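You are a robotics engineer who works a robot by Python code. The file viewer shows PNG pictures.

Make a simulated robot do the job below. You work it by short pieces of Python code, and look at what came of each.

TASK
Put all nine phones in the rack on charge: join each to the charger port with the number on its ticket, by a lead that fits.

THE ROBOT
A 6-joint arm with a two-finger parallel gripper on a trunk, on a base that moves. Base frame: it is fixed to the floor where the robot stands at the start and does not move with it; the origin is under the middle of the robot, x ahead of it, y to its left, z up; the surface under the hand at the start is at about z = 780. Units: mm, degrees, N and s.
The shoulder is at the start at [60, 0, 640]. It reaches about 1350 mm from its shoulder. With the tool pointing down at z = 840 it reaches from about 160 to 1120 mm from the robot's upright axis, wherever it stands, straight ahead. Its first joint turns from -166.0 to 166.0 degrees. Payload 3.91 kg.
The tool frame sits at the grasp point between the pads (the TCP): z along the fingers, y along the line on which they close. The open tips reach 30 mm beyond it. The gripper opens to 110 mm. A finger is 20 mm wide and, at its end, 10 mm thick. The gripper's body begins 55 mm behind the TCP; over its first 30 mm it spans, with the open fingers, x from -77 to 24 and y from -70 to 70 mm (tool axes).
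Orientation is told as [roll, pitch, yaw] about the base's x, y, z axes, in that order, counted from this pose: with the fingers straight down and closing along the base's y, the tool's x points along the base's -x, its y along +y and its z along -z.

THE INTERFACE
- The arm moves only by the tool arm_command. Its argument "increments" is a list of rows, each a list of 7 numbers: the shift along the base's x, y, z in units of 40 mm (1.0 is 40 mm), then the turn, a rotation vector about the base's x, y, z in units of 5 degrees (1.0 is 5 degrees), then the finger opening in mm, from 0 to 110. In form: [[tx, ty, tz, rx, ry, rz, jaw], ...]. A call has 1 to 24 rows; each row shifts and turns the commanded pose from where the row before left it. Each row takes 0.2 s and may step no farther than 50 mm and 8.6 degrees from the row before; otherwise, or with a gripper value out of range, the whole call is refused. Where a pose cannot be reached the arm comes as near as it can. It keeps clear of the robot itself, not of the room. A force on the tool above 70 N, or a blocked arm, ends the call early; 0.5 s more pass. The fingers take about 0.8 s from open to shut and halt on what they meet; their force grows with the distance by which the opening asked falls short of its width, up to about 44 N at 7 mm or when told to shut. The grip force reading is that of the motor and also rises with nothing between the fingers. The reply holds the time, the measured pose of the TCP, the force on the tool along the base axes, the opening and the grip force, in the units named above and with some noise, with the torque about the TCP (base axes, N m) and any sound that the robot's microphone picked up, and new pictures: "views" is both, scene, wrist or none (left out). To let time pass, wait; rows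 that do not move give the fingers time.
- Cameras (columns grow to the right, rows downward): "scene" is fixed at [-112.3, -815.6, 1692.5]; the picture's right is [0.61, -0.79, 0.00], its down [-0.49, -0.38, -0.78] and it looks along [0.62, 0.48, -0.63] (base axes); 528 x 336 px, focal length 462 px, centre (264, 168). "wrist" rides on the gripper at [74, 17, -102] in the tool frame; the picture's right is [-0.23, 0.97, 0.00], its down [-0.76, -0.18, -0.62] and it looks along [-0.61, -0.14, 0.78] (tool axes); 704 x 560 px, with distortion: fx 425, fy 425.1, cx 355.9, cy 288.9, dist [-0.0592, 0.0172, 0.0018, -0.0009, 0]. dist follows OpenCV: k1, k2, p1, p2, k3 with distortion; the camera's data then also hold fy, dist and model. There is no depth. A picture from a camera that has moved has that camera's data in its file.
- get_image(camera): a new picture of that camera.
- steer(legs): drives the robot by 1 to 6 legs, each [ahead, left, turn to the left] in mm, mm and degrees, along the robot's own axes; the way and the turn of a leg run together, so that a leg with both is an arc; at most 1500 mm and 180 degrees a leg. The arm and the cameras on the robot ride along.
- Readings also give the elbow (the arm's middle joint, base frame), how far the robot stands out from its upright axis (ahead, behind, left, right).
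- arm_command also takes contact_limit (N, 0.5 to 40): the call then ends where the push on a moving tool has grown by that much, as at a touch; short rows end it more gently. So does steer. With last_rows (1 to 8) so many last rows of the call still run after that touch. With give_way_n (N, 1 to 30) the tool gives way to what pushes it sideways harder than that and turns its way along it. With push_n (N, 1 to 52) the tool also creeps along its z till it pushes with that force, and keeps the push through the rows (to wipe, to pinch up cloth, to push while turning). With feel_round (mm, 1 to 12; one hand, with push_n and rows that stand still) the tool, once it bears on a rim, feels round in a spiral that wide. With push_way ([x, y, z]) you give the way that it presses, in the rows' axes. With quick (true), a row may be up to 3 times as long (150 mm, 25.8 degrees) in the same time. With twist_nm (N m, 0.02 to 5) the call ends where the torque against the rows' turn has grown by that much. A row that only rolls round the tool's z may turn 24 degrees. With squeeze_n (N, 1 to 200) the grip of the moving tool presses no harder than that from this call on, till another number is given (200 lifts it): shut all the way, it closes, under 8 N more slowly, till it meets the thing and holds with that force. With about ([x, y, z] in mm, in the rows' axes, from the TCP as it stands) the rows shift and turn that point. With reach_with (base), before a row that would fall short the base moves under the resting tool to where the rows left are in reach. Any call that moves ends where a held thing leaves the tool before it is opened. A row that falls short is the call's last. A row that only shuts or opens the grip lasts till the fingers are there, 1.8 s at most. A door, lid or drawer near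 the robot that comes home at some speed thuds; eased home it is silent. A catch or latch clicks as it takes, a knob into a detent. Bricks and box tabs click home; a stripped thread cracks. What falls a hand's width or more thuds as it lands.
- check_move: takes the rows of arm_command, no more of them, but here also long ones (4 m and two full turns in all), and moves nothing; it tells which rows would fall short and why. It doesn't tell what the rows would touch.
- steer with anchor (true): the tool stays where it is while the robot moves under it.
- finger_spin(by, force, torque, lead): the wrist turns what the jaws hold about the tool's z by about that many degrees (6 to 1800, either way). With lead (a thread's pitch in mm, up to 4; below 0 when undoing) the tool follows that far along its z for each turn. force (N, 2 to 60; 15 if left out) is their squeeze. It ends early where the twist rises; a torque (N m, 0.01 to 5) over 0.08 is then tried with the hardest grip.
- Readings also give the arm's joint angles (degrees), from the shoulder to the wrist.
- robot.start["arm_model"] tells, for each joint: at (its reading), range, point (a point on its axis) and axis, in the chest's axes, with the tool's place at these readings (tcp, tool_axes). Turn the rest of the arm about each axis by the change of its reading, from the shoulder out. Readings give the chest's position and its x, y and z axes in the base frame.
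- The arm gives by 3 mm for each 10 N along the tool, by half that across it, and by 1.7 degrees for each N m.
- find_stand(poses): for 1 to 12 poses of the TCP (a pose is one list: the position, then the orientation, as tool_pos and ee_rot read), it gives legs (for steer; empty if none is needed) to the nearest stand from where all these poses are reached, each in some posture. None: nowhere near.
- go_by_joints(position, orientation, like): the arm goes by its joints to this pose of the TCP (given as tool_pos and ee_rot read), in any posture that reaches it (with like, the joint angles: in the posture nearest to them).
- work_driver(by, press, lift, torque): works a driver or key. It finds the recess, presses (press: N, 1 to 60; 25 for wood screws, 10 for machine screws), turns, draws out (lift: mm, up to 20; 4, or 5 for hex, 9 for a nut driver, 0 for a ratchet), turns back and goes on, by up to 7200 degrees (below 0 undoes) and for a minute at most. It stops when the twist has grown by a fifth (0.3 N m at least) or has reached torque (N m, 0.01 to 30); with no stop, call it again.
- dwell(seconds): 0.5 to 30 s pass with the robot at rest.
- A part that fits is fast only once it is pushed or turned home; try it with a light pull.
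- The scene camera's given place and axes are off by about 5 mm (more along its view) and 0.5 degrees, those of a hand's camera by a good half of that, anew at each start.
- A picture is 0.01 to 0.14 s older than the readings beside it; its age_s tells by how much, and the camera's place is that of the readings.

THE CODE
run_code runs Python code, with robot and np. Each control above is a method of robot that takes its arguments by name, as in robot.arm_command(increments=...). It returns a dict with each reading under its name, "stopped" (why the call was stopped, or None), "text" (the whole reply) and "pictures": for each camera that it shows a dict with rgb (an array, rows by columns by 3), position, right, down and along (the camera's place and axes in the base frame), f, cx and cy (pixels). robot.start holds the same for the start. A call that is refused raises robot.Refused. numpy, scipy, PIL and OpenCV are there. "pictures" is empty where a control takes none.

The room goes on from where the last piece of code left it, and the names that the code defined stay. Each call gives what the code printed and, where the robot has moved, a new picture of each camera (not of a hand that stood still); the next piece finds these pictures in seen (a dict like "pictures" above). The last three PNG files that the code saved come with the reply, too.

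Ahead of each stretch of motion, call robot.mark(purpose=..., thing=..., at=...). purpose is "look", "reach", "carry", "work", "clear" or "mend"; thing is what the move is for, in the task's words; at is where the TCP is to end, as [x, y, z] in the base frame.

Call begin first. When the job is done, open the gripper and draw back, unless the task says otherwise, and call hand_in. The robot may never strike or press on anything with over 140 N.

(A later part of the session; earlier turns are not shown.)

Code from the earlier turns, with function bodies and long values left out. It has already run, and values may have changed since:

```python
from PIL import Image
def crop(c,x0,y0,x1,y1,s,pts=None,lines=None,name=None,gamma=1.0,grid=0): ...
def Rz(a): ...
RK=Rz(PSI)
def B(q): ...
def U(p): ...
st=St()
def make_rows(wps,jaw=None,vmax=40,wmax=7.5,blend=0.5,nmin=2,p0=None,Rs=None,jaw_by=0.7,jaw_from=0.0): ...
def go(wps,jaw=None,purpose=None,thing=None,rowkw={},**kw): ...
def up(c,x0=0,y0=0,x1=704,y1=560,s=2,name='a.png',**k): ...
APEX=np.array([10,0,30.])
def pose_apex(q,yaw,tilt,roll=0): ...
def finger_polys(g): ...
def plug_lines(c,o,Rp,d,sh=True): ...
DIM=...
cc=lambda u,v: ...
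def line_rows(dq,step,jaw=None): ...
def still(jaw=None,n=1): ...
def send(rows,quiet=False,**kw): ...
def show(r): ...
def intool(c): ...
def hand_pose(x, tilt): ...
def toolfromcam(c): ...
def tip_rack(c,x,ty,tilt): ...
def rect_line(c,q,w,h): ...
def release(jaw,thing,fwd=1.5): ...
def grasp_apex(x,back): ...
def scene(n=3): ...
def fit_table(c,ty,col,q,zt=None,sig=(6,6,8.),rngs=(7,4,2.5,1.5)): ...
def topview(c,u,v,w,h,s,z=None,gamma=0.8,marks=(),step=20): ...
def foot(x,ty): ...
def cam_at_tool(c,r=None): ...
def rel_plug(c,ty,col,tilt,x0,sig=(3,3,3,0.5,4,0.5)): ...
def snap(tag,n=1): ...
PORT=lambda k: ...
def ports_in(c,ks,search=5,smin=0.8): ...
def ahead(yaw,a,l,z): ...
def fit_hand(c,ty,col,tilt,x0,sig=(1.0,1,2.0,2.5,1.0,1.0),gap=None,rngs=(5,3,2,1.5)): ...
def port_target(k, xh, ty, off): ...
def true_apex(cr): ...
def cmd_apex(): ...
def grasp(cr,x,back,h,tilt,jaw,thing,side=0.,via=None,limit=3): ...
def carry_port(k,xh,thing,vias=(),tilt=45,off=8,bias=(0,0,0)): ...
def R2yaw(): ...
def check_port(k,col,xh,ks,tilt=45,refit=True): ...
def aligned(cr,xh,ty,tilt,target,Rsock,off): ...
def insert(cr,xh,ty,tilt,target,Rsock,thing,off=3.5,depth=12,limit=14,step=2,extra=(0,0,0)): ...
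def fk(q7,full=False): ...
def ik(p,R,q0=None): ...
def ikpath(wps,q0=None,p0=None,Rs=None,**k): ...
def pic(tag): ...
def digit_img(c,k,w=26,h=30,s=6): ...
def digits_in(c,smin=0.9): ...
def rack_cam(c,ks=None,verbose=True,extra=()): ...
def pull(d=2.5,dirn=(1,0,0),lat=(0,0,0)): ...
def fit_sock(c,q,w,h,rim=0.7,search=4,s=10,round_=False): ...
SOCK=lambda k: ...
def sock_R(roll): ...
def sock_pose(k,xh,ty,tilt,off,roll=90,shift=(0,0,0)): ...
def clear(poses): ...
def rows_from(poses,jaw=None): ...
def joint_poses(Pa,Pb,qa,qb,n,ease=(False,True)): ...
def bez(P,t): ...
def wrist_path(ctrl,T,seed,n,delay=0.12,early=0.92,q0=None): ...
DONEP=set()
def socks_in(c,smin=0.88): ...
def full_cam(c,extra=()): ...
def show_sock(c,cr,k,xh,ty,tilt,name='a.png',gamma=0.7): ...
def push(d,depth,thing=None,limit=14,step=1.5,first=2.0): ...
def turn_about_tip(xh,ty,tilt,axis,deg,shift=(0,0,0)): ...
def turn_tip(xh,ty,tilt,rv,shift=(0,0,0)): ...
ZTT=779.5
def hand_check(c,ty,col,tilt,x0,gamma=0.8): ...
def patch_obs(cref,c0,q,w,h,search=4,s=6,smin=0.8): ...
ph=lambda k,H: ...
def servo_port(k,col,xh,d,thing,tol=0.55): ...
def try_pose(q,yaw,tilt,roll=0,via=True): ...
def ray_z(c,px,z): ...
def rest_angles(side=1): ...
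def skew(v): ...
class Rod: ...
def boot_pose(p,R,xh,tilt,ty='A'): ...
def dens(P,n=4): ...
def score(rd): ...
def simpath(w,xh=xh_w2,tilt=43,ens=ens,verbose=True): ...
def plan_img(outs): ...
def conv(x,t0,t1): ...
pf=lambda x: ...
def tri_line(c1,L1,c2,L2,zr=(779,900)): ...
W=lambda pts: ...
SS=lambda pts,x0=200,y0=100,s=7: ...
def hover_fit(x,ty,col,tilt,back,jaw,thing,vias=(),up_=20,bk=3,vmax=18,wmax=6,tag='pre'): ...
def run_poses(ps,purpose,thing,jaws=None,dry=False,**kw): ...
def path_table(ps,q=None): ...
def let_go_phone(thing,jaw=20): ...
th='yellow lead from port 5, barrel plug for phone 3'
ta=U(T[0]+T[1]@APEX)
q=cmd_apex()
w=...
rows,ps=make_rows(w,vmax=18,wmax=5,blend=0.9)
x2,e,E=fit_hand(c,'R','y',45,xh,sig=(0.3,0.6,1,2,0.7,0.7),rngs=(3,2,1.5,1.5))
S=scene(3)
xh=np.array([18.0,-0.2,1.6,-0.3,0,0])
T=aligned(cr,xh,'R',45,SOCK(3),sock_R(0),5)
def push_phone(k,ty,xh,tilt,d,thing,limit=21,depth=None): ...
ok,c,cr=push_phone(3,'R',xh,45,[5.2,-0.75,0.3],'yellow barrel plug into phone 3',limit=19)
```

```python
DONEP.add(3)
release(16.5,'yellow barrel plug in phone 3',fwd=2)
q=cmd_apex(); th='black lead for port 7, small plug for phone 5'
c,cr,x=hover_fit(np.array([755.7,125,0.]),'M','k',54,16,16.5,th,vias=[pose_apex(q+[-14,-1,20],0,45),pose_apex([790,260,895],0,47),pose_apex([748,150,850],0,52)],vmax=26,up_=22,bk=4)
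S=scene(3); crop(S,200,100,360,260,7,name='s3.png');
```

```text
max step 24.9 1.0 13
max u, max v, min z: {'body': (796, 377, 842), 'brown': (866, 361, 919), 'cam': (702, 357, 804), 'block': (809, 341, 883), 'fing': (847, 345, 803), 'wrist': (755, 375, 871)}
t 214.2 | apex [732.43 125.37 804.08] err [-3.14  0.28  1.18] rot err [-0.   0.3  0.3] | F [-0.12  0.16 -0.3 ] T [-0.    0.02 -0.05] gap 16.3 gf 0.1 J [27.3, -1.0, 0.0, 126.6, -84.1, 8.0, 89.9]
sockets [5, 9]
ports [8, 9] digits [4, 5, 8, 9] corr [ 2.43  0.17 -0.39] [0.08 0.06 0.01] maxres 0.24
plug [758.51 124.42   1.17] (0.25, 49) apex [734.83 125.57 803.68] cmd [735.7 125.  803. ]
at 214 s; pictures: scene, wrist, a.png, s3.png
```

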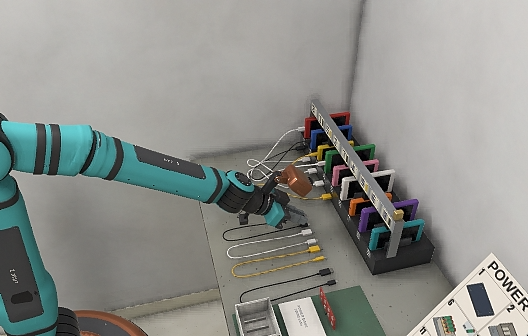

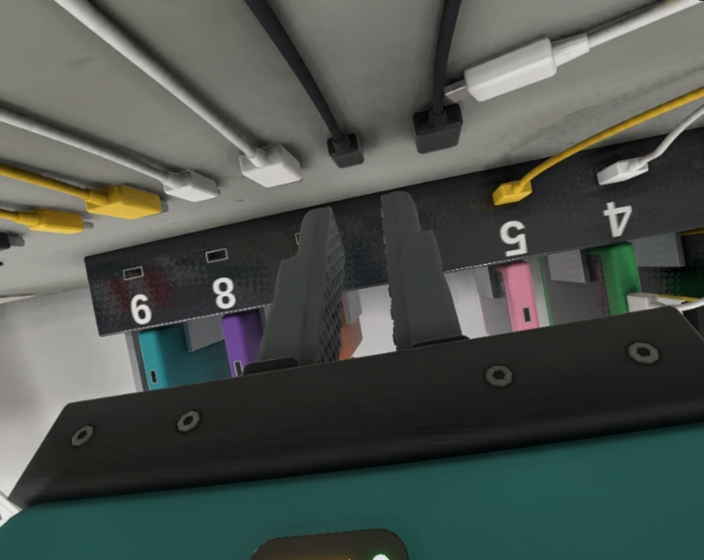

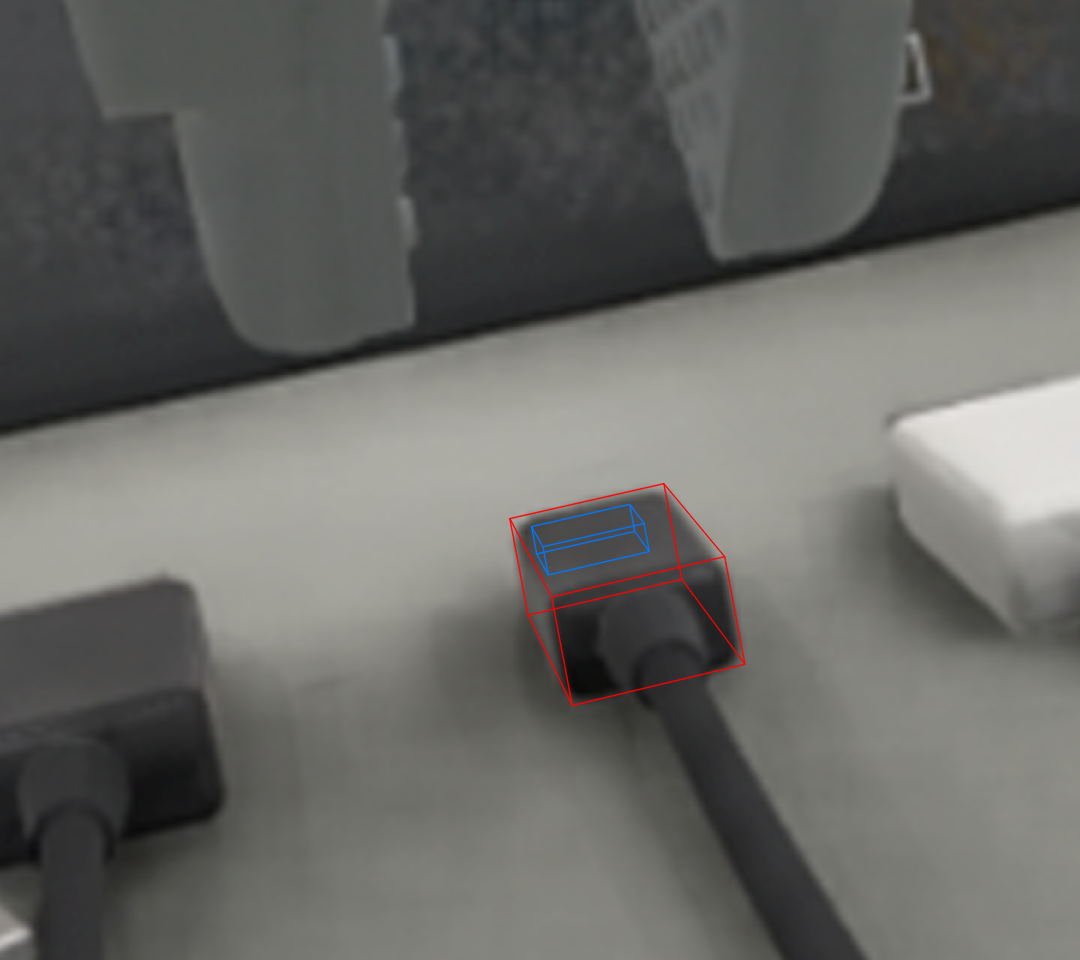

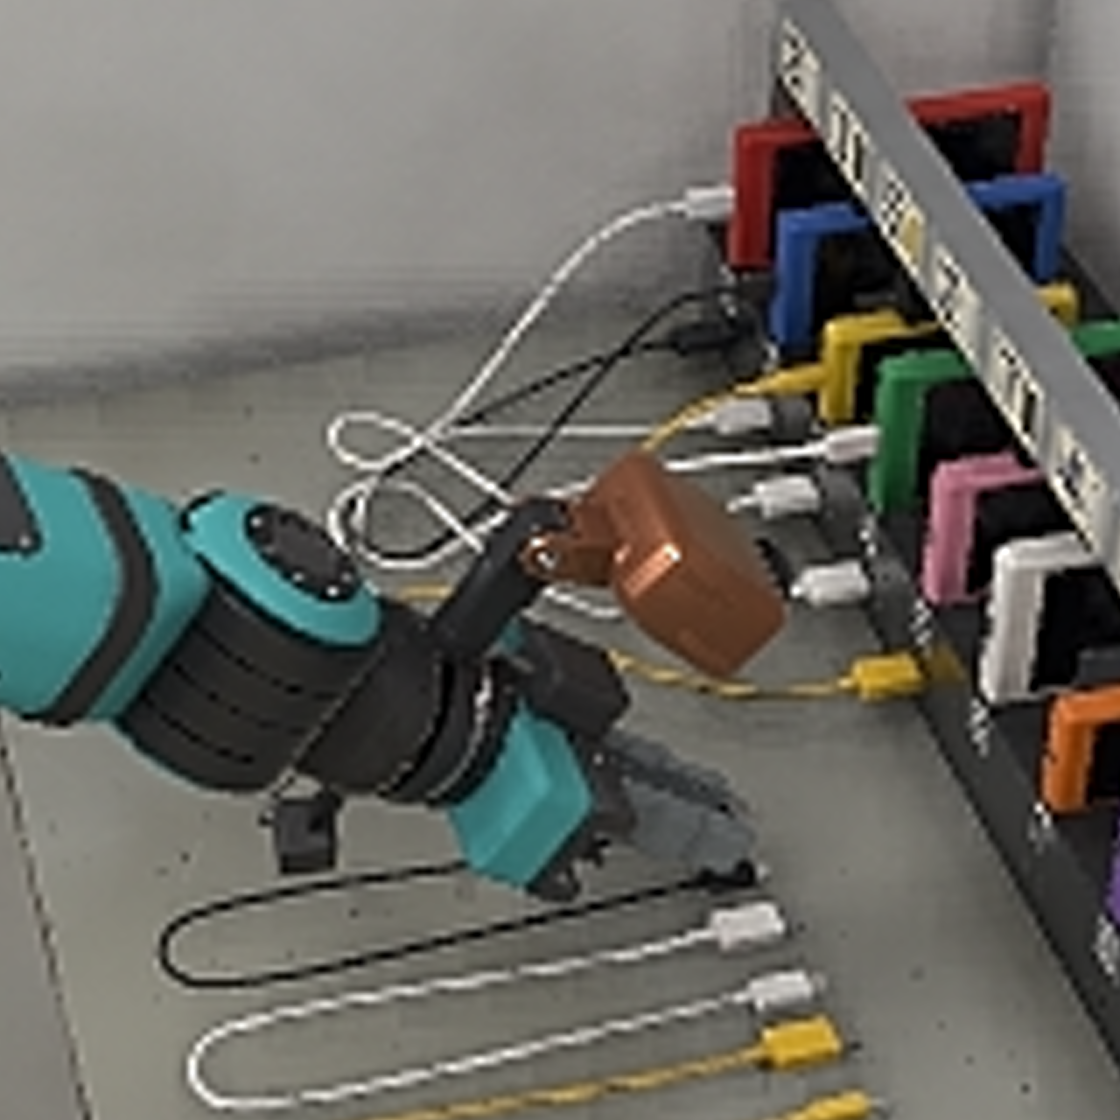

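```python
cy=pic('y2s pre'); cry=full_cam(cy); xa,e,_=fit_table(cry,'M','k',[756,125,0],zt=ZTT); print('earlier view',xa,e)
xk2,e,_=fit_table(cr,'A','k',[756.5,159,0],zt=ZTT); print('k1A here',xk2,e)
x=np.array([(xa[0]*2+x[0]-(xk2[0]-756.5))/3,x[1],0.5]); print(x)
r=grasp(cr,x,15.8,1.3,54,16.5,th)
c=snap('k1s low',3); cr=full_cam(c); print('apex',true_apex(cr),'want',grasp_apex(x,15.8))
up(c,290,150,420,260,8,lines=plug_lines(cr,B([x[0],x[1],ZTT+3.25]),RK@Rz(x[2]),DIM['M']),gamma=0.7)
```

```text
sockets []
ports [8, 9] digits [4, 5, 8, 9] corr [1.31 0.88 0.56] [ 0.17 -0.14  0.21] maxres 0.17
earlier view [756.79 124.81   0.21] (0.17, 50)
k1A here [758.41 158.32   1.82] (0.32, 82)
[756.73 124.42   0.5 ]
t 215.8 | apex [741.66 123.54 781.08] err [-0.01 -0.18  1.06] rot err [-0.06  0.3   0.12] | F [-0.54 -0.78  0.4 ] T [ 0.02  0.04 -0.02] gap 16.3 gf 0.0 J [27.7, 0.9, 0.0, 127.3, -103.1, 7.4, 108.5]
sockets []
ports [8, 9] digits [4, 5, 8, 9] corr [-0.1   0.82 -0.39] [0.12 0.02 0.12] maxres 0.2
apex [741.55 124.45 780.68] want [740.93 124.28 779.6 ]
at 216 s; pictures: scene, wrist, a.png
```

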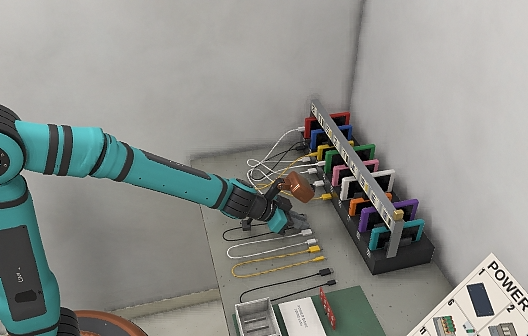

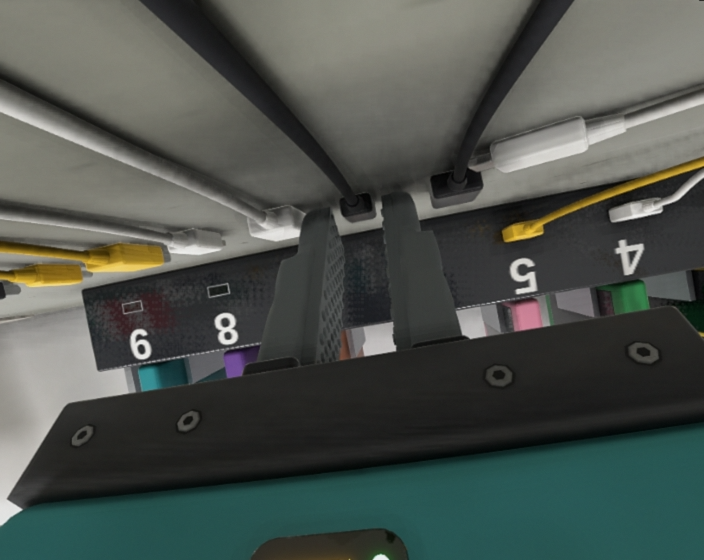

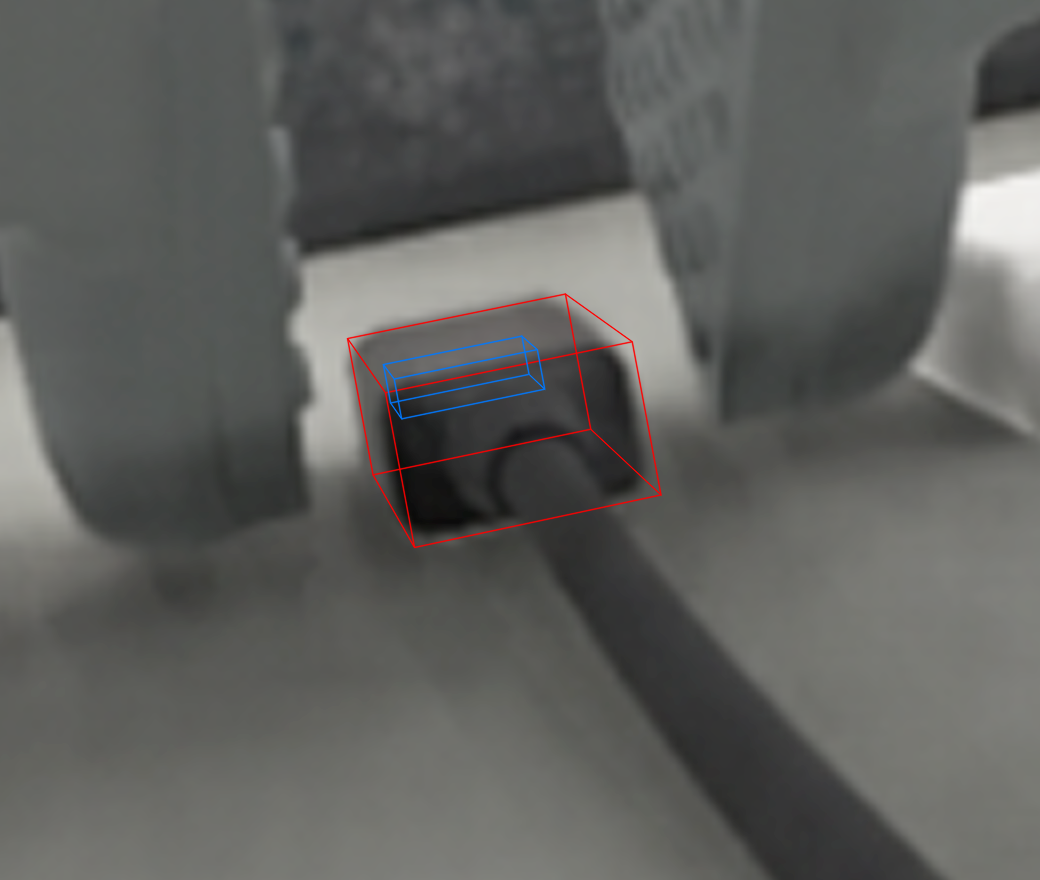

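```python
r=send(still(0,2))
c=snap('k1s grip',4); xh=hand_check(c,'M','k',54,[15.3,0,2.2,0,0,0],gamma=0.7)
o=Image.open('a.png'); o.save('grip.png')
if abs(r['gripper_opening']-9.8)<0.8 if 'gripper_opening' in r else True:
    print([k for k in r])
T=sock_pose(5,xh,'M',54,22); q=cmd_apex()
ps=wrist_path([q+[2,0,45],[775,190,885]],T,[34,8,0,125,-42,-52,120],22)
path_table(ps[::3]); run_poses(ps,'carry',th,dry=True)
```

```text
t 216.7 | apex [741.98 123.93 780.11] err [ 0.13  0.3  -0.04] rot err [-0.23 -0.1   0.08] | F [-0.76  0.18  0.2 ] T [-0.03  0.   -0.01] gap 9.7 gf 43.3 J [27.7, 0.9, 0.0, 127.5, -107.1, 7.7, 112.4]
    mean force: [0.03, -0.09, -0.22]
hand [15.3  -0.24  3.17  0.72 -0.    0.11] (0.09, 17)
['stopped', 'text', 'clock', 'tool_pos', 'ee_rot', 'wrist_force', 'mean force', 'ft_torque', 'finger_gap', 'finger_force', 'joint angles', 'elbow', "joints allow a turn about the tool's z of", 'robot x, y, heading', 'stands out', 'chest position', 'chest axes', 'pictures']
from [  27.63    1.35  127.19 -106.61    7.65  112.12] to [ 34.95  10.4  123.15 -44.6  -53.1  120.51]
[742. 124. 783.] [  28.    1.  127. -107.    8.  112.] {'body': 822, 'brown': 899, 'cam': 784, 'block': 864, 'fing': 783, 'wrist': 851}
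[744. 127. 798.] [  28.    0.  127. -106.    7.  112.] {'body': 834, 'brown': 913, 'cam': 796, 'block': 877, 'fing': 798, 'wrist': 863}
[750. 136. 819.] [ 30.  -0. 125. -97.  -2. 113.] {'body': 843, 'brown': 923, 'cam': 822, 'block': 893, 'fing': 814, 'wrist': 883}
[760. 153. 841.] [ 33.   0. 123. -83. -16. 115.] {'body': 845, 'brown': 916, 'cam': 851, 'block': 899, 'fing': 829, 'wrist': 891}
[773. 172. 859.] [ 36.   3. 123. -67. -31. 117.] {'body': 838, 'brown': 890, 'cam': 871, 'block': 890, 'fing': 842, 'wrist': 876}
[788. 189. 870.] [ 36.   6. 124. -53. -45. 119.] {'body': 829, 'brown': 860, 'cam': 877, 'block': 872, 'fing': 851, 'wrist': 848}
[802. 201. 873.] [ 35.   9. 124. -45. -53. 120.] {'body': 821, 'brown': 838, 'cam': 875, 'block': 858, 'fing': 853, 'wrist': 824}
[811. 206. 870.] [ 35.  10. 123. -45. -53. 121.] {'body': 819, 'brown': 835, 'cam': 872, 'block': 855, 'fing': 850, 'wrist': 821}
max step 7.8 7.9 22
max u, max v, min z: {'body': (763, 178, 819), 'brown': (824, 161, 835), 'cam': (676, 204, 784), 'block': (773, 141, 855), 'fing': (823, 206, 783), 'wrist': (716, 173, 821)}
at 217 s; pictures: scene, wrist, a.png, grip.png
```

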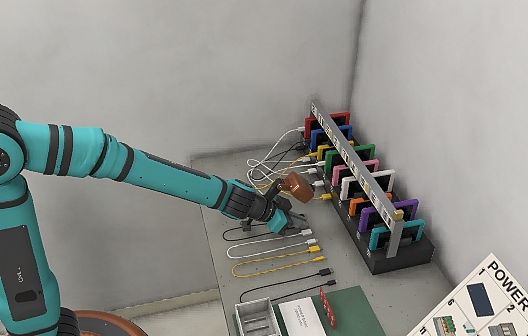

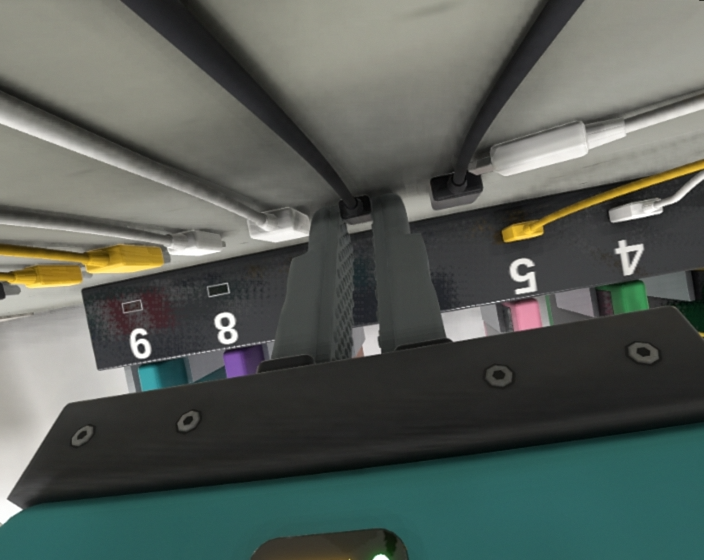

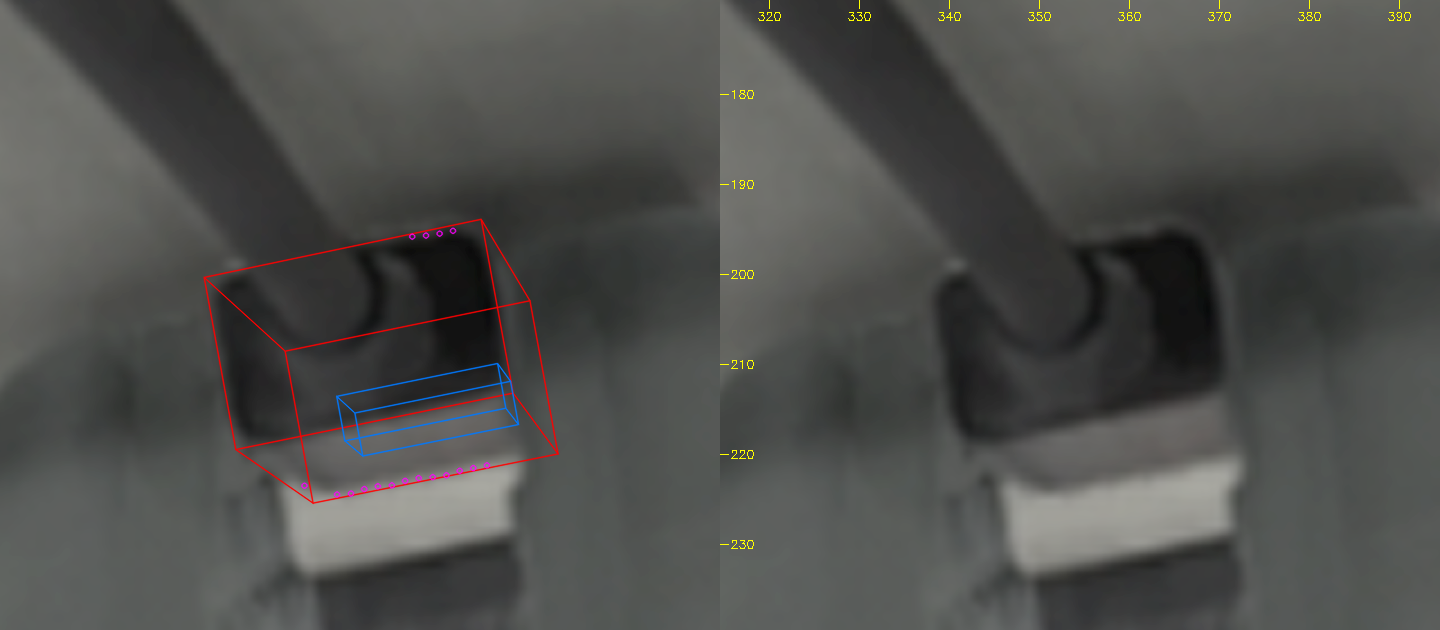

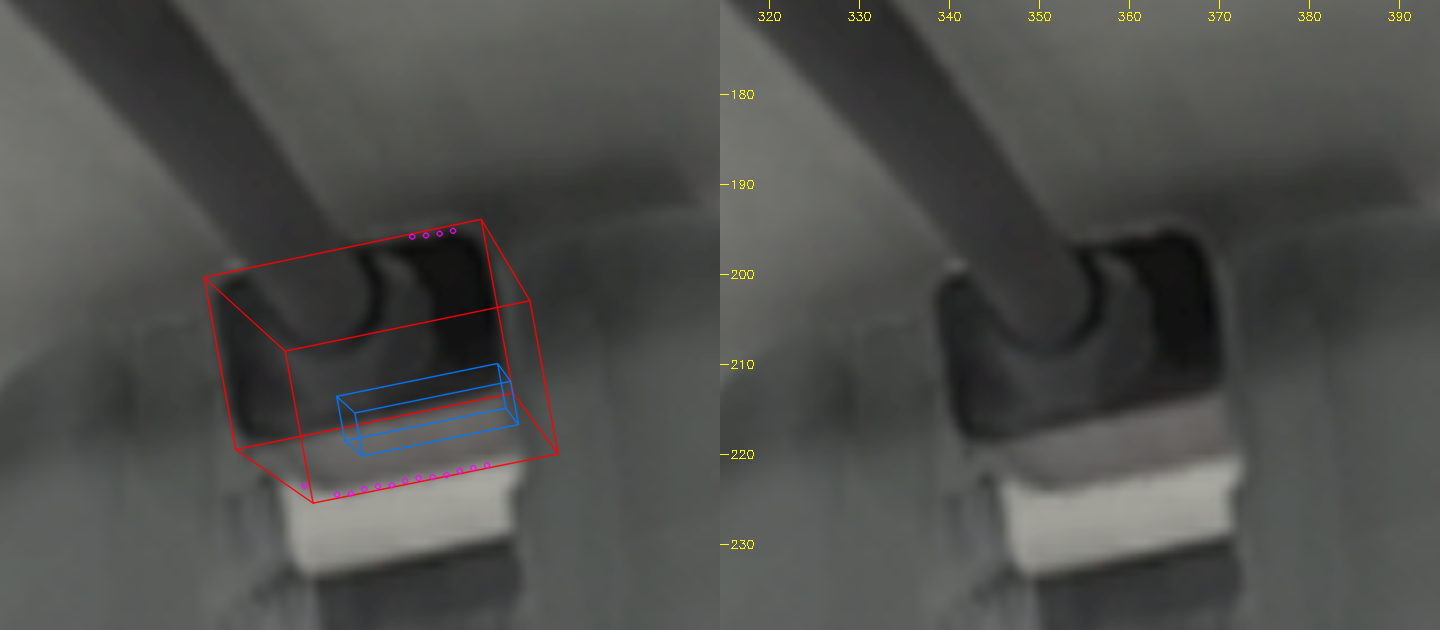

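```python
r=run_poses(ps,'carry',th)
c=snap('P5 pre',4); cr=full_cam(c)
x2,e,E=fit_hand(c,'M','k',54,xh,sig=(0.3,0.4,1,1.5,0.7,0.7),rngs=(2,1.5,1.5)); print(x2,e)
show_sock(c,cr,5,xh,'M',54)
S=scene(3); crop(S,200,100,360,260,7,name='s3.png');
```

```text
max step 7.8 7.9 22
max u, max v, min z: {'body': (763, 178, 819), 'brown': (824, 161, 835), 'cam': (676, 204, 784), 'block': (773, 141, 855), 'fing': (823, 206, 783), 'wrist': (716, 173, 821)}
t 221.4 | apex [811.42 206.6  870.1 ] err [-0.06  0.21 -0.39] rot err [ 0.11  0.   -0.02] | F [ 0.14 -0.02 -0.2 ] T [-0.02 -0.01  0.01] gap 9.7 gf 44.0 J [35.0, 10.0, 0.0, 123.4, -44.6, -53.2, 120.5]
sockets []
ports [] digits [4] corr [-0.15  0.41  0.11] [0.02 0.   0.03] maxres 0.03
[15.29 -0.32  2.96  1.13  0.19  0.07] (0.13, 12)
to go [22.22 -0.74  0.23] axis [ 1.   -0.01 -0.  ]
at 221 s; pictures: scene, wrist, a.png, s3.png
```

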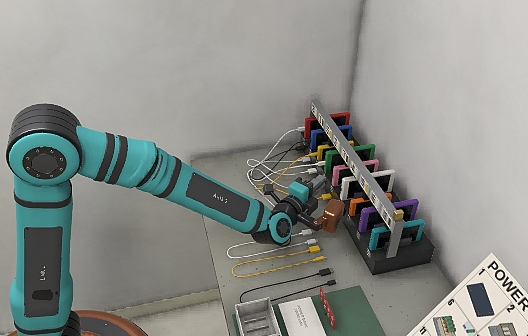

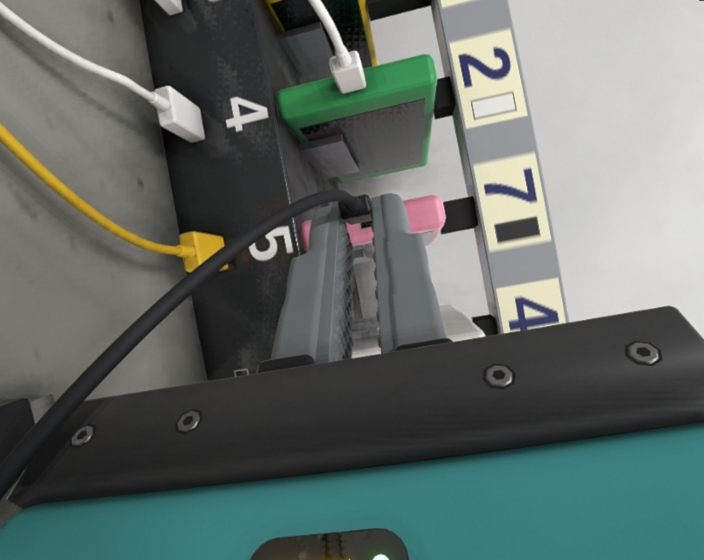

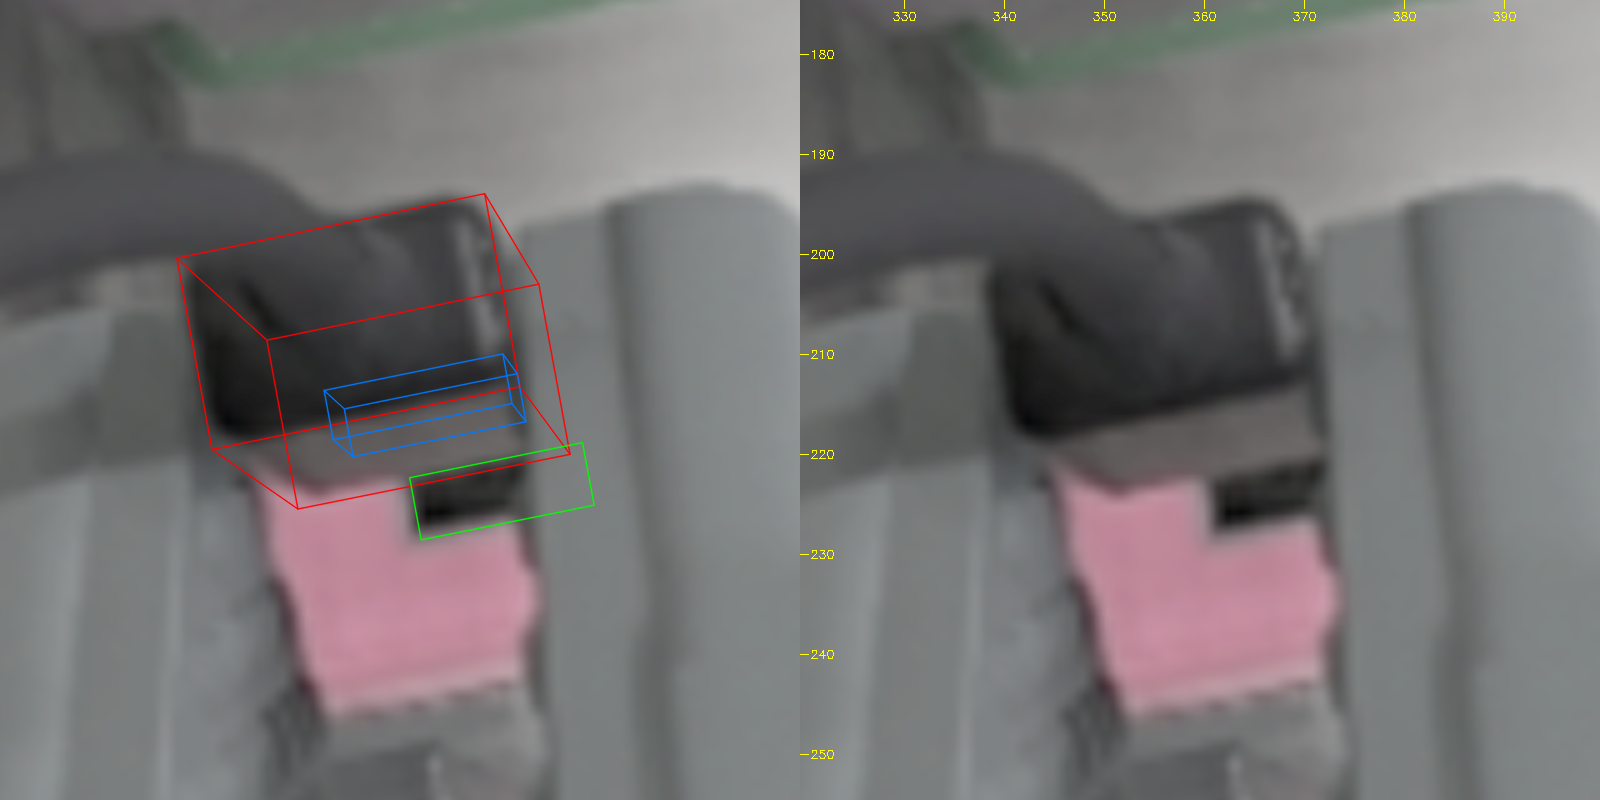

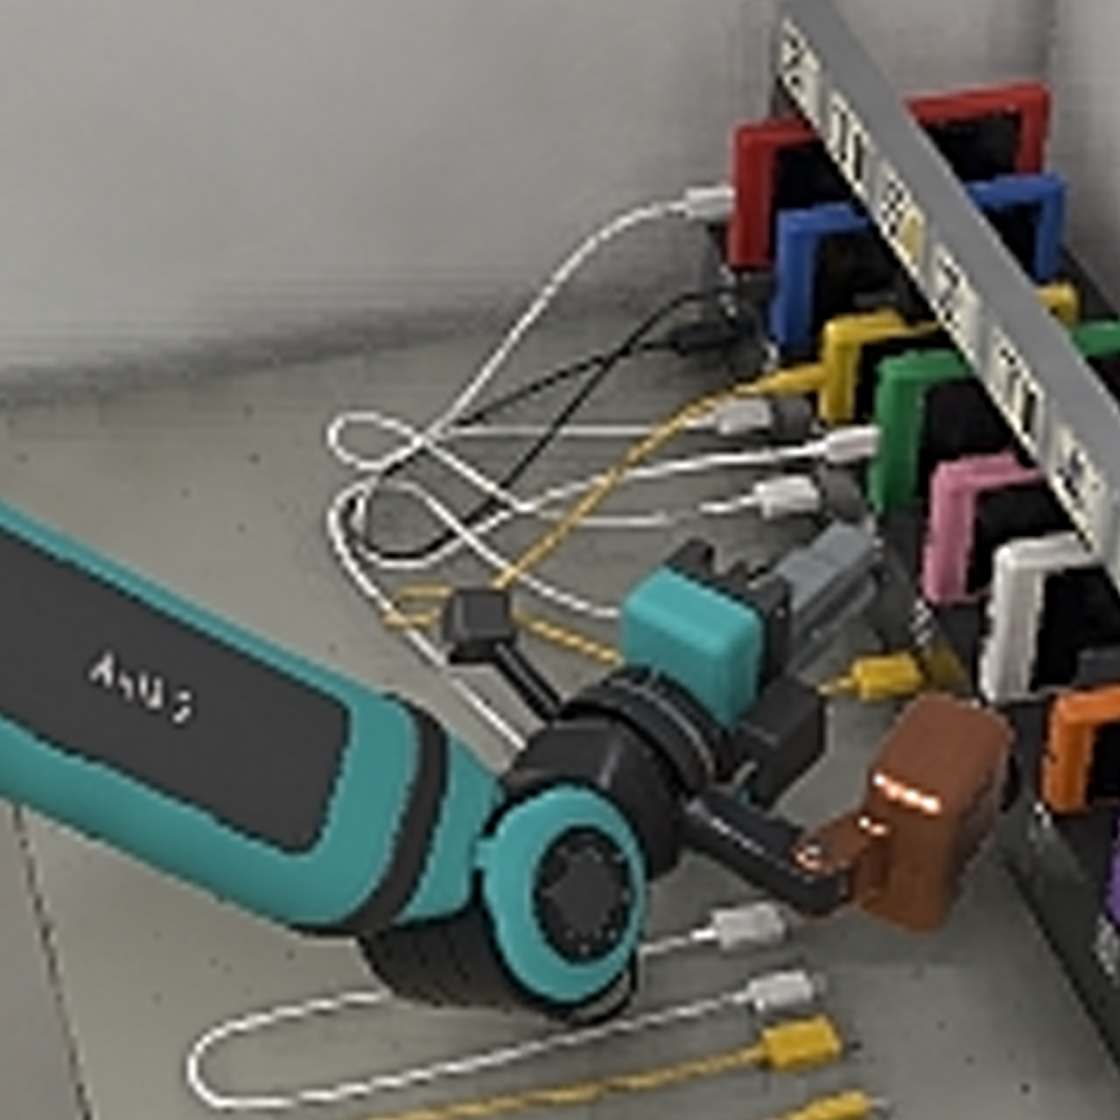

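```python
xh=np.array([15.3,-0.28,3.05,0.9,0.1,0.])
T=aligned(cr,xh,'M',54,SOCK(5)+[0,0.3,-0.3],sock_R(90),6)
r=go([T],purpose='work',thing='small black plug into phone 5',rowkw=dict(vmax=6,wmax=2),contact_limit=6)
c=snap('P5 near',4); cr=full_cam(c)
show_sock(c,cr,5,xh,'M',54)
```

```text
t 222.7 | apex [827.41 206.06 868.95] err [-0.37  0.3  -1.46] rot err [-0.06 -0.02 -0.2 ] | F [ 0.4  0.3 -1. ] T [-0.01  0.02 -0.01] gap 9.7 gf 44.1 J [35.1, 11.3, 0.0, 121.6, -45.0, -52.9, 121.0]
sockets []
ports [] digits [4] corr [0.06 0.42 0.79] [ 0.07 -0.03  0.01] maxres 0.04
to go [ 6.02 -0.29  0.71] axis [ 1.   -0.01  0.  ]
at 223 s; pictures: scene, wrist, a.png
```

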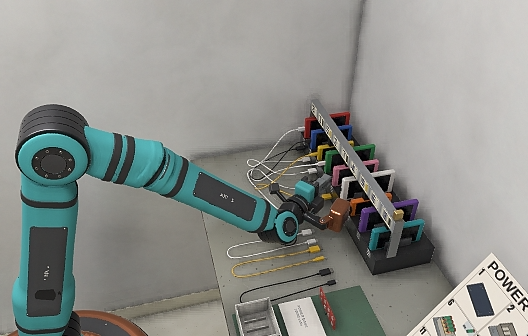

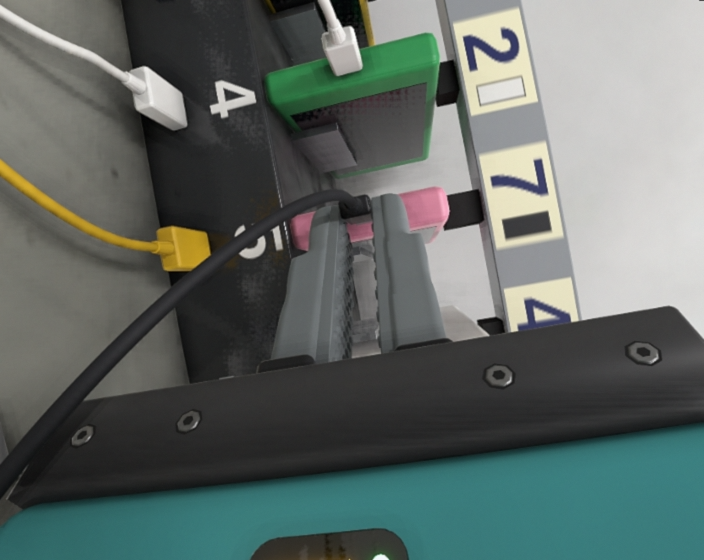

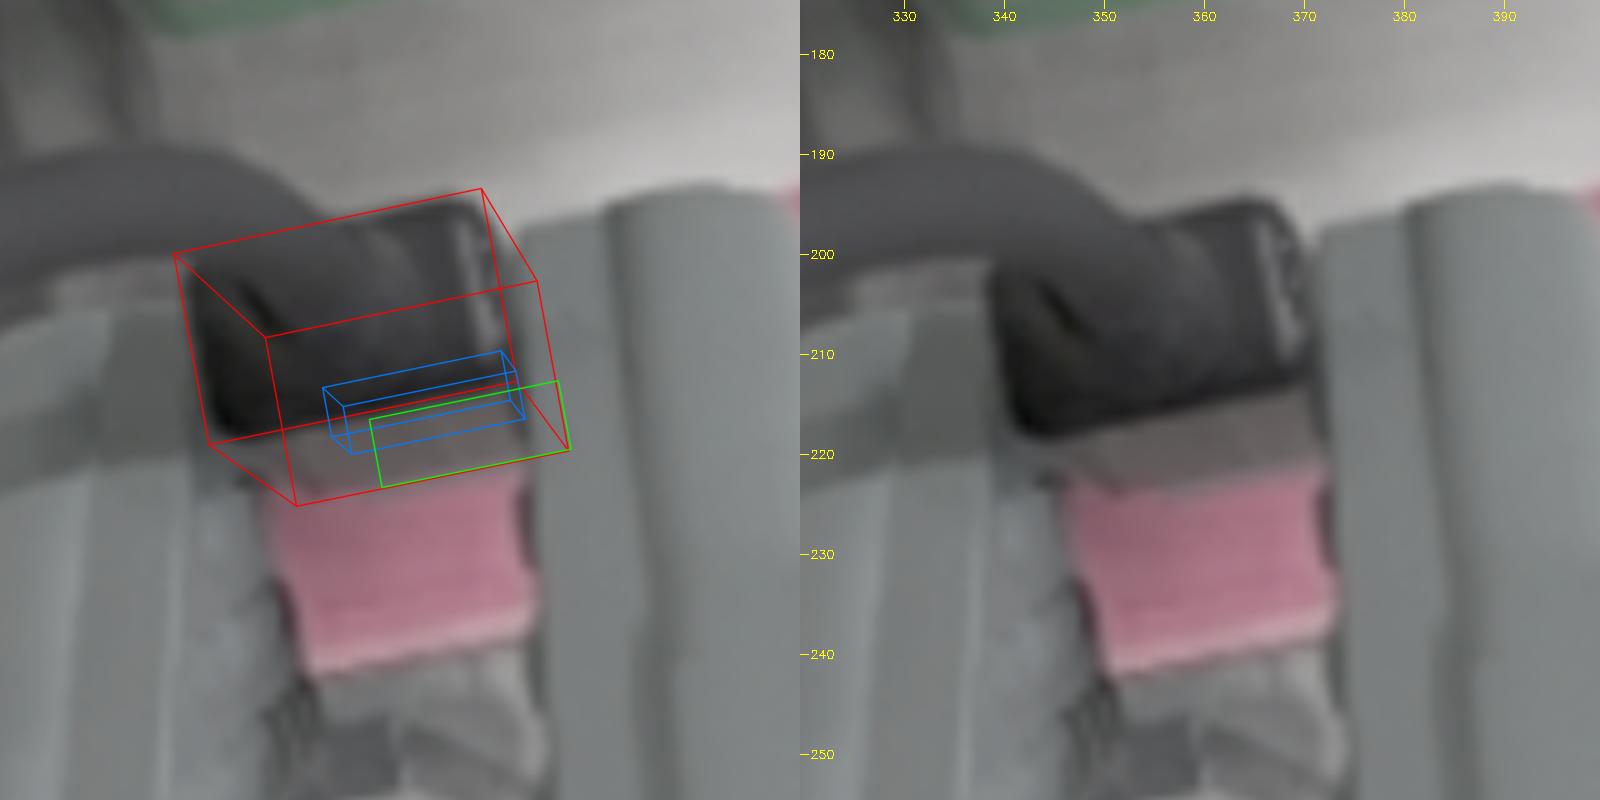

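```python
ok,c,cr=push_phone(5,'M',xh,54,[6.0,-0.05,0.4],'small black plug into phone 5',limit=21,depth=14.5)
```

```text
t 226.1 | apex [838.17 206.13 871.05] err [0.   0.49 0.14] rot err [ 0.06 -0.18 -0.3 ] | F [-4.07  2.06  1.5 ] T [ 0.01 -0.06  0.09] gap 9.7 gf 44.0 J [35.1, 12.2, 0.0, 120.4, -45.0, -52.7, 121.2]
    heard: snap | stopped in row 14: the force on the tool changed by as much as was asked; the commanded pose now lies on the row's line, as far along as the tool got
moved [10.76  0.07  2.1 ]
sockets []
ports [] digits [4] corr [-0.24  0.15 -0.42] [-0.02  0.02  0.02] maxres 0.03
True to go [-4.44 -0.07 -0.16]
t 227.0 | apex [838.07 206.24 871.01] err [2.94 0.37 0.18] rot err [-0.22 -0.14 -0.2 ] | F [ 5.16  0.15 -1.2 ] T [ 0.   -0.02 -0.3 ] gap 9.7 gf 43.7 J [35.1, 12.1, 0.0, 120.4, -45.2, -52.5, 121.4]
    mean force: [4.05, -2.39, -0.11]
pull moved [-0.11  0.11 -0.04]
held True
at 227 s; pictures: scene, wrist
```

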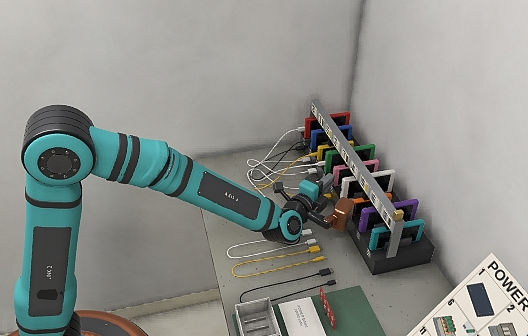

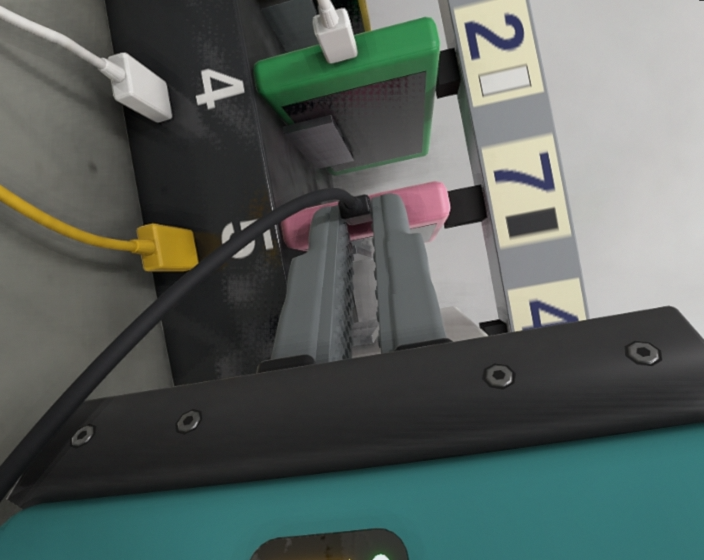

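```python
DONEP.add(5)
let_go_phone('small black plug in phone 5',18)
T=pose_apex([735,99,835],0,42); q=cmd_apex()
ps=wrist_path([q+[-22,-32,0],[765,125,900]],T,[28,0,0,120,-50,15,60],22,delay=0.15)
path_table(ps[::3])
th='white lead for phone 8, big plug for port 6'
r=run_poses(ps,'reach',th,jaws=[18]*8+[23]*14)
c=snap('w1A high',4); cr=full_cam(c); up(c,s=2)
S=scene(3); crop(S,200,140,360,300,7,name='s3.png');
```

```text
from [ 35.14  12.45 120.26 -45.46 -52.69 121.65] to [ 30.52  -0.94 119.   -12.81  20.59  17.  ]
[835. 204. 871.] [ 35.  12. 120. -45. -53. 122.] {'body': 819, 'brown': 835, 'cam': 873, 'block': 855, 'fing': 851, 'wrist': 821}
[827. 193. 872.] [ 36.  11. 122. -45. -53. 122.] {'body': 820, 'brown': 836, 'cam': 875, 'block': 856, 'fing': 852, 'wrist': 823}
[813. 177. 875.] [ 35.   7. 124. -41. -44. 109.] {'body': 829, 'brown': 864, 'cam': 871, 'block': 874, 'fing': 855, 'wrist': 843}
[795. 157. 877.] [ 33.   2. 124. -34. -27.  84.] {'body': 848, 'brown': 914, 'cam': 864, 'block': 904, 'fing': 861, 'wrist': 876}
[776. 137. 875.] [ 31.  -1. 123. -25.  -7.  56.] {'body': 876, 'brown': 958, 'cam': 864, 'block': 932, 'fing': 866, 'wrist': 911}
[757. 119. 866.] [ 30.  -2. 120. -18.  10.  32.] {'body': 897, 'brown': 975, 'cam': 874, 'block': 944, 'fing': 862, 'wrist': 937}
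[743. 106. 850.] [ 30.  -1. 118. -13.  20.  18.] {'body': 902, 'brown': 966, 'cam': 879, 'block': 939, 'fing': 850, 'wrist': 944}
[735.  99. 835.] [ 31.  -1. 119. -13.  21.  17.] {'body': 889, 'brown': 951, 'cam': 868, 'block': 925, 'fing': 835, 'wrist': 932}
max step 8.9 8.7 22
max u, max v, min z: {'body': (787, 176, 819), 'brown': (847, 141, 835), 'cam': (700, 201, 863), 'block': (797, 124, 855), 'fing': (847, 204, 835), 'wrist': (740, 158, 821)}
Traceback (most recent call last):
  File "code131", line 7, in <module>
    r=run_poses(ps,'reach',th,jaws=[18]*8+[23]*14)
  File "code119", line 8, in run_poses
    if 'every row' not in t or ms>49 or mr>8.55: raise RuntimeError('not run: '+t)
                                                 ^^^^^^^^^^^^^^^^^^^^^^^^^^^^^^^^^
RuntimeError: not run: every row is in reach
at 228 s; pictures: scene, wrist
```

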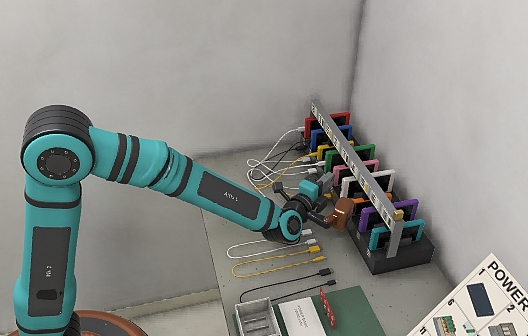

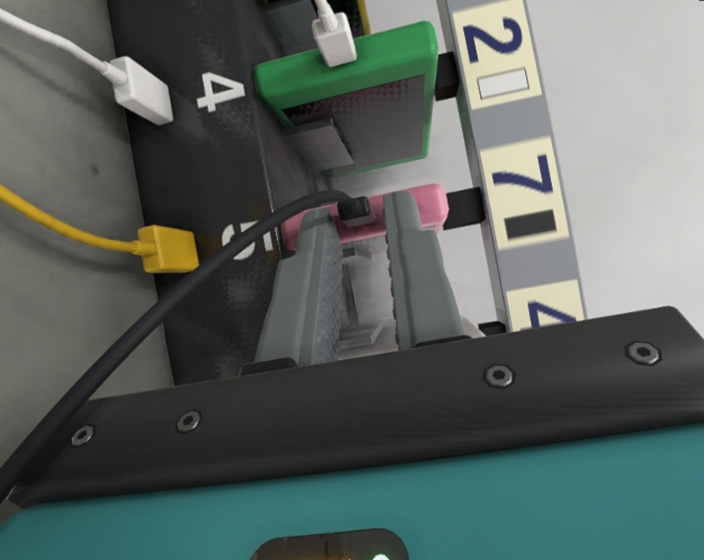

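```python
T=pose_apex([733,99,840],0,40); q=cmd_apex()
ps=wrist_path([q+[-22,-32,0],[765,125,900]],T,[28,0,0,120,-50,15,60],24,delay=0.15)
r=run_poses(ps,'reach',th,jaws=[18]*8+[23]*16)
c=snap('w1A high',4); cr=full_cam(c); up(c,s=2)
S=scene(3); crop(S,200,140,360,300,7,name='s3.png');
```

```text
from [ 35.14  12.45 120.26 -45.46 -52.69 121.65] to [ 30.57  -0.92 117.84 -10.68  23.63  14.9 ]
max step 8.2 8.1 24
max u, max v, min z: {'body': (787, 177, 819), 'brown': (847, 142, 835), 'cam': (700, 203, 865), 'block': (797, 125, 855), 'fing': (847, 204, 840), 'wrist': (740, 159, 821)}
t 232.9 | apex [733.97  99.46 840.57] err [1.02 0.38 0.59] rot err [0.08 0.1  0.16] | F [-0.28  0.54  0.8 ] T [0.   0.01 0.  ] gap 22.6 gf 0.0 J [30.7, -1.1, 0.0, 117.8, -9.9, 23.6, 14.0]
sockets [7, 9]
ports [6, 7, 8, 9] digits [4, 5, 7, 8, 9] corr [1.92 0.5  1.07] [ 0.14 -0.22  0.21] maxres 0.24
at 233 s; pictures: scene, wrist, a.png, s3.png
```

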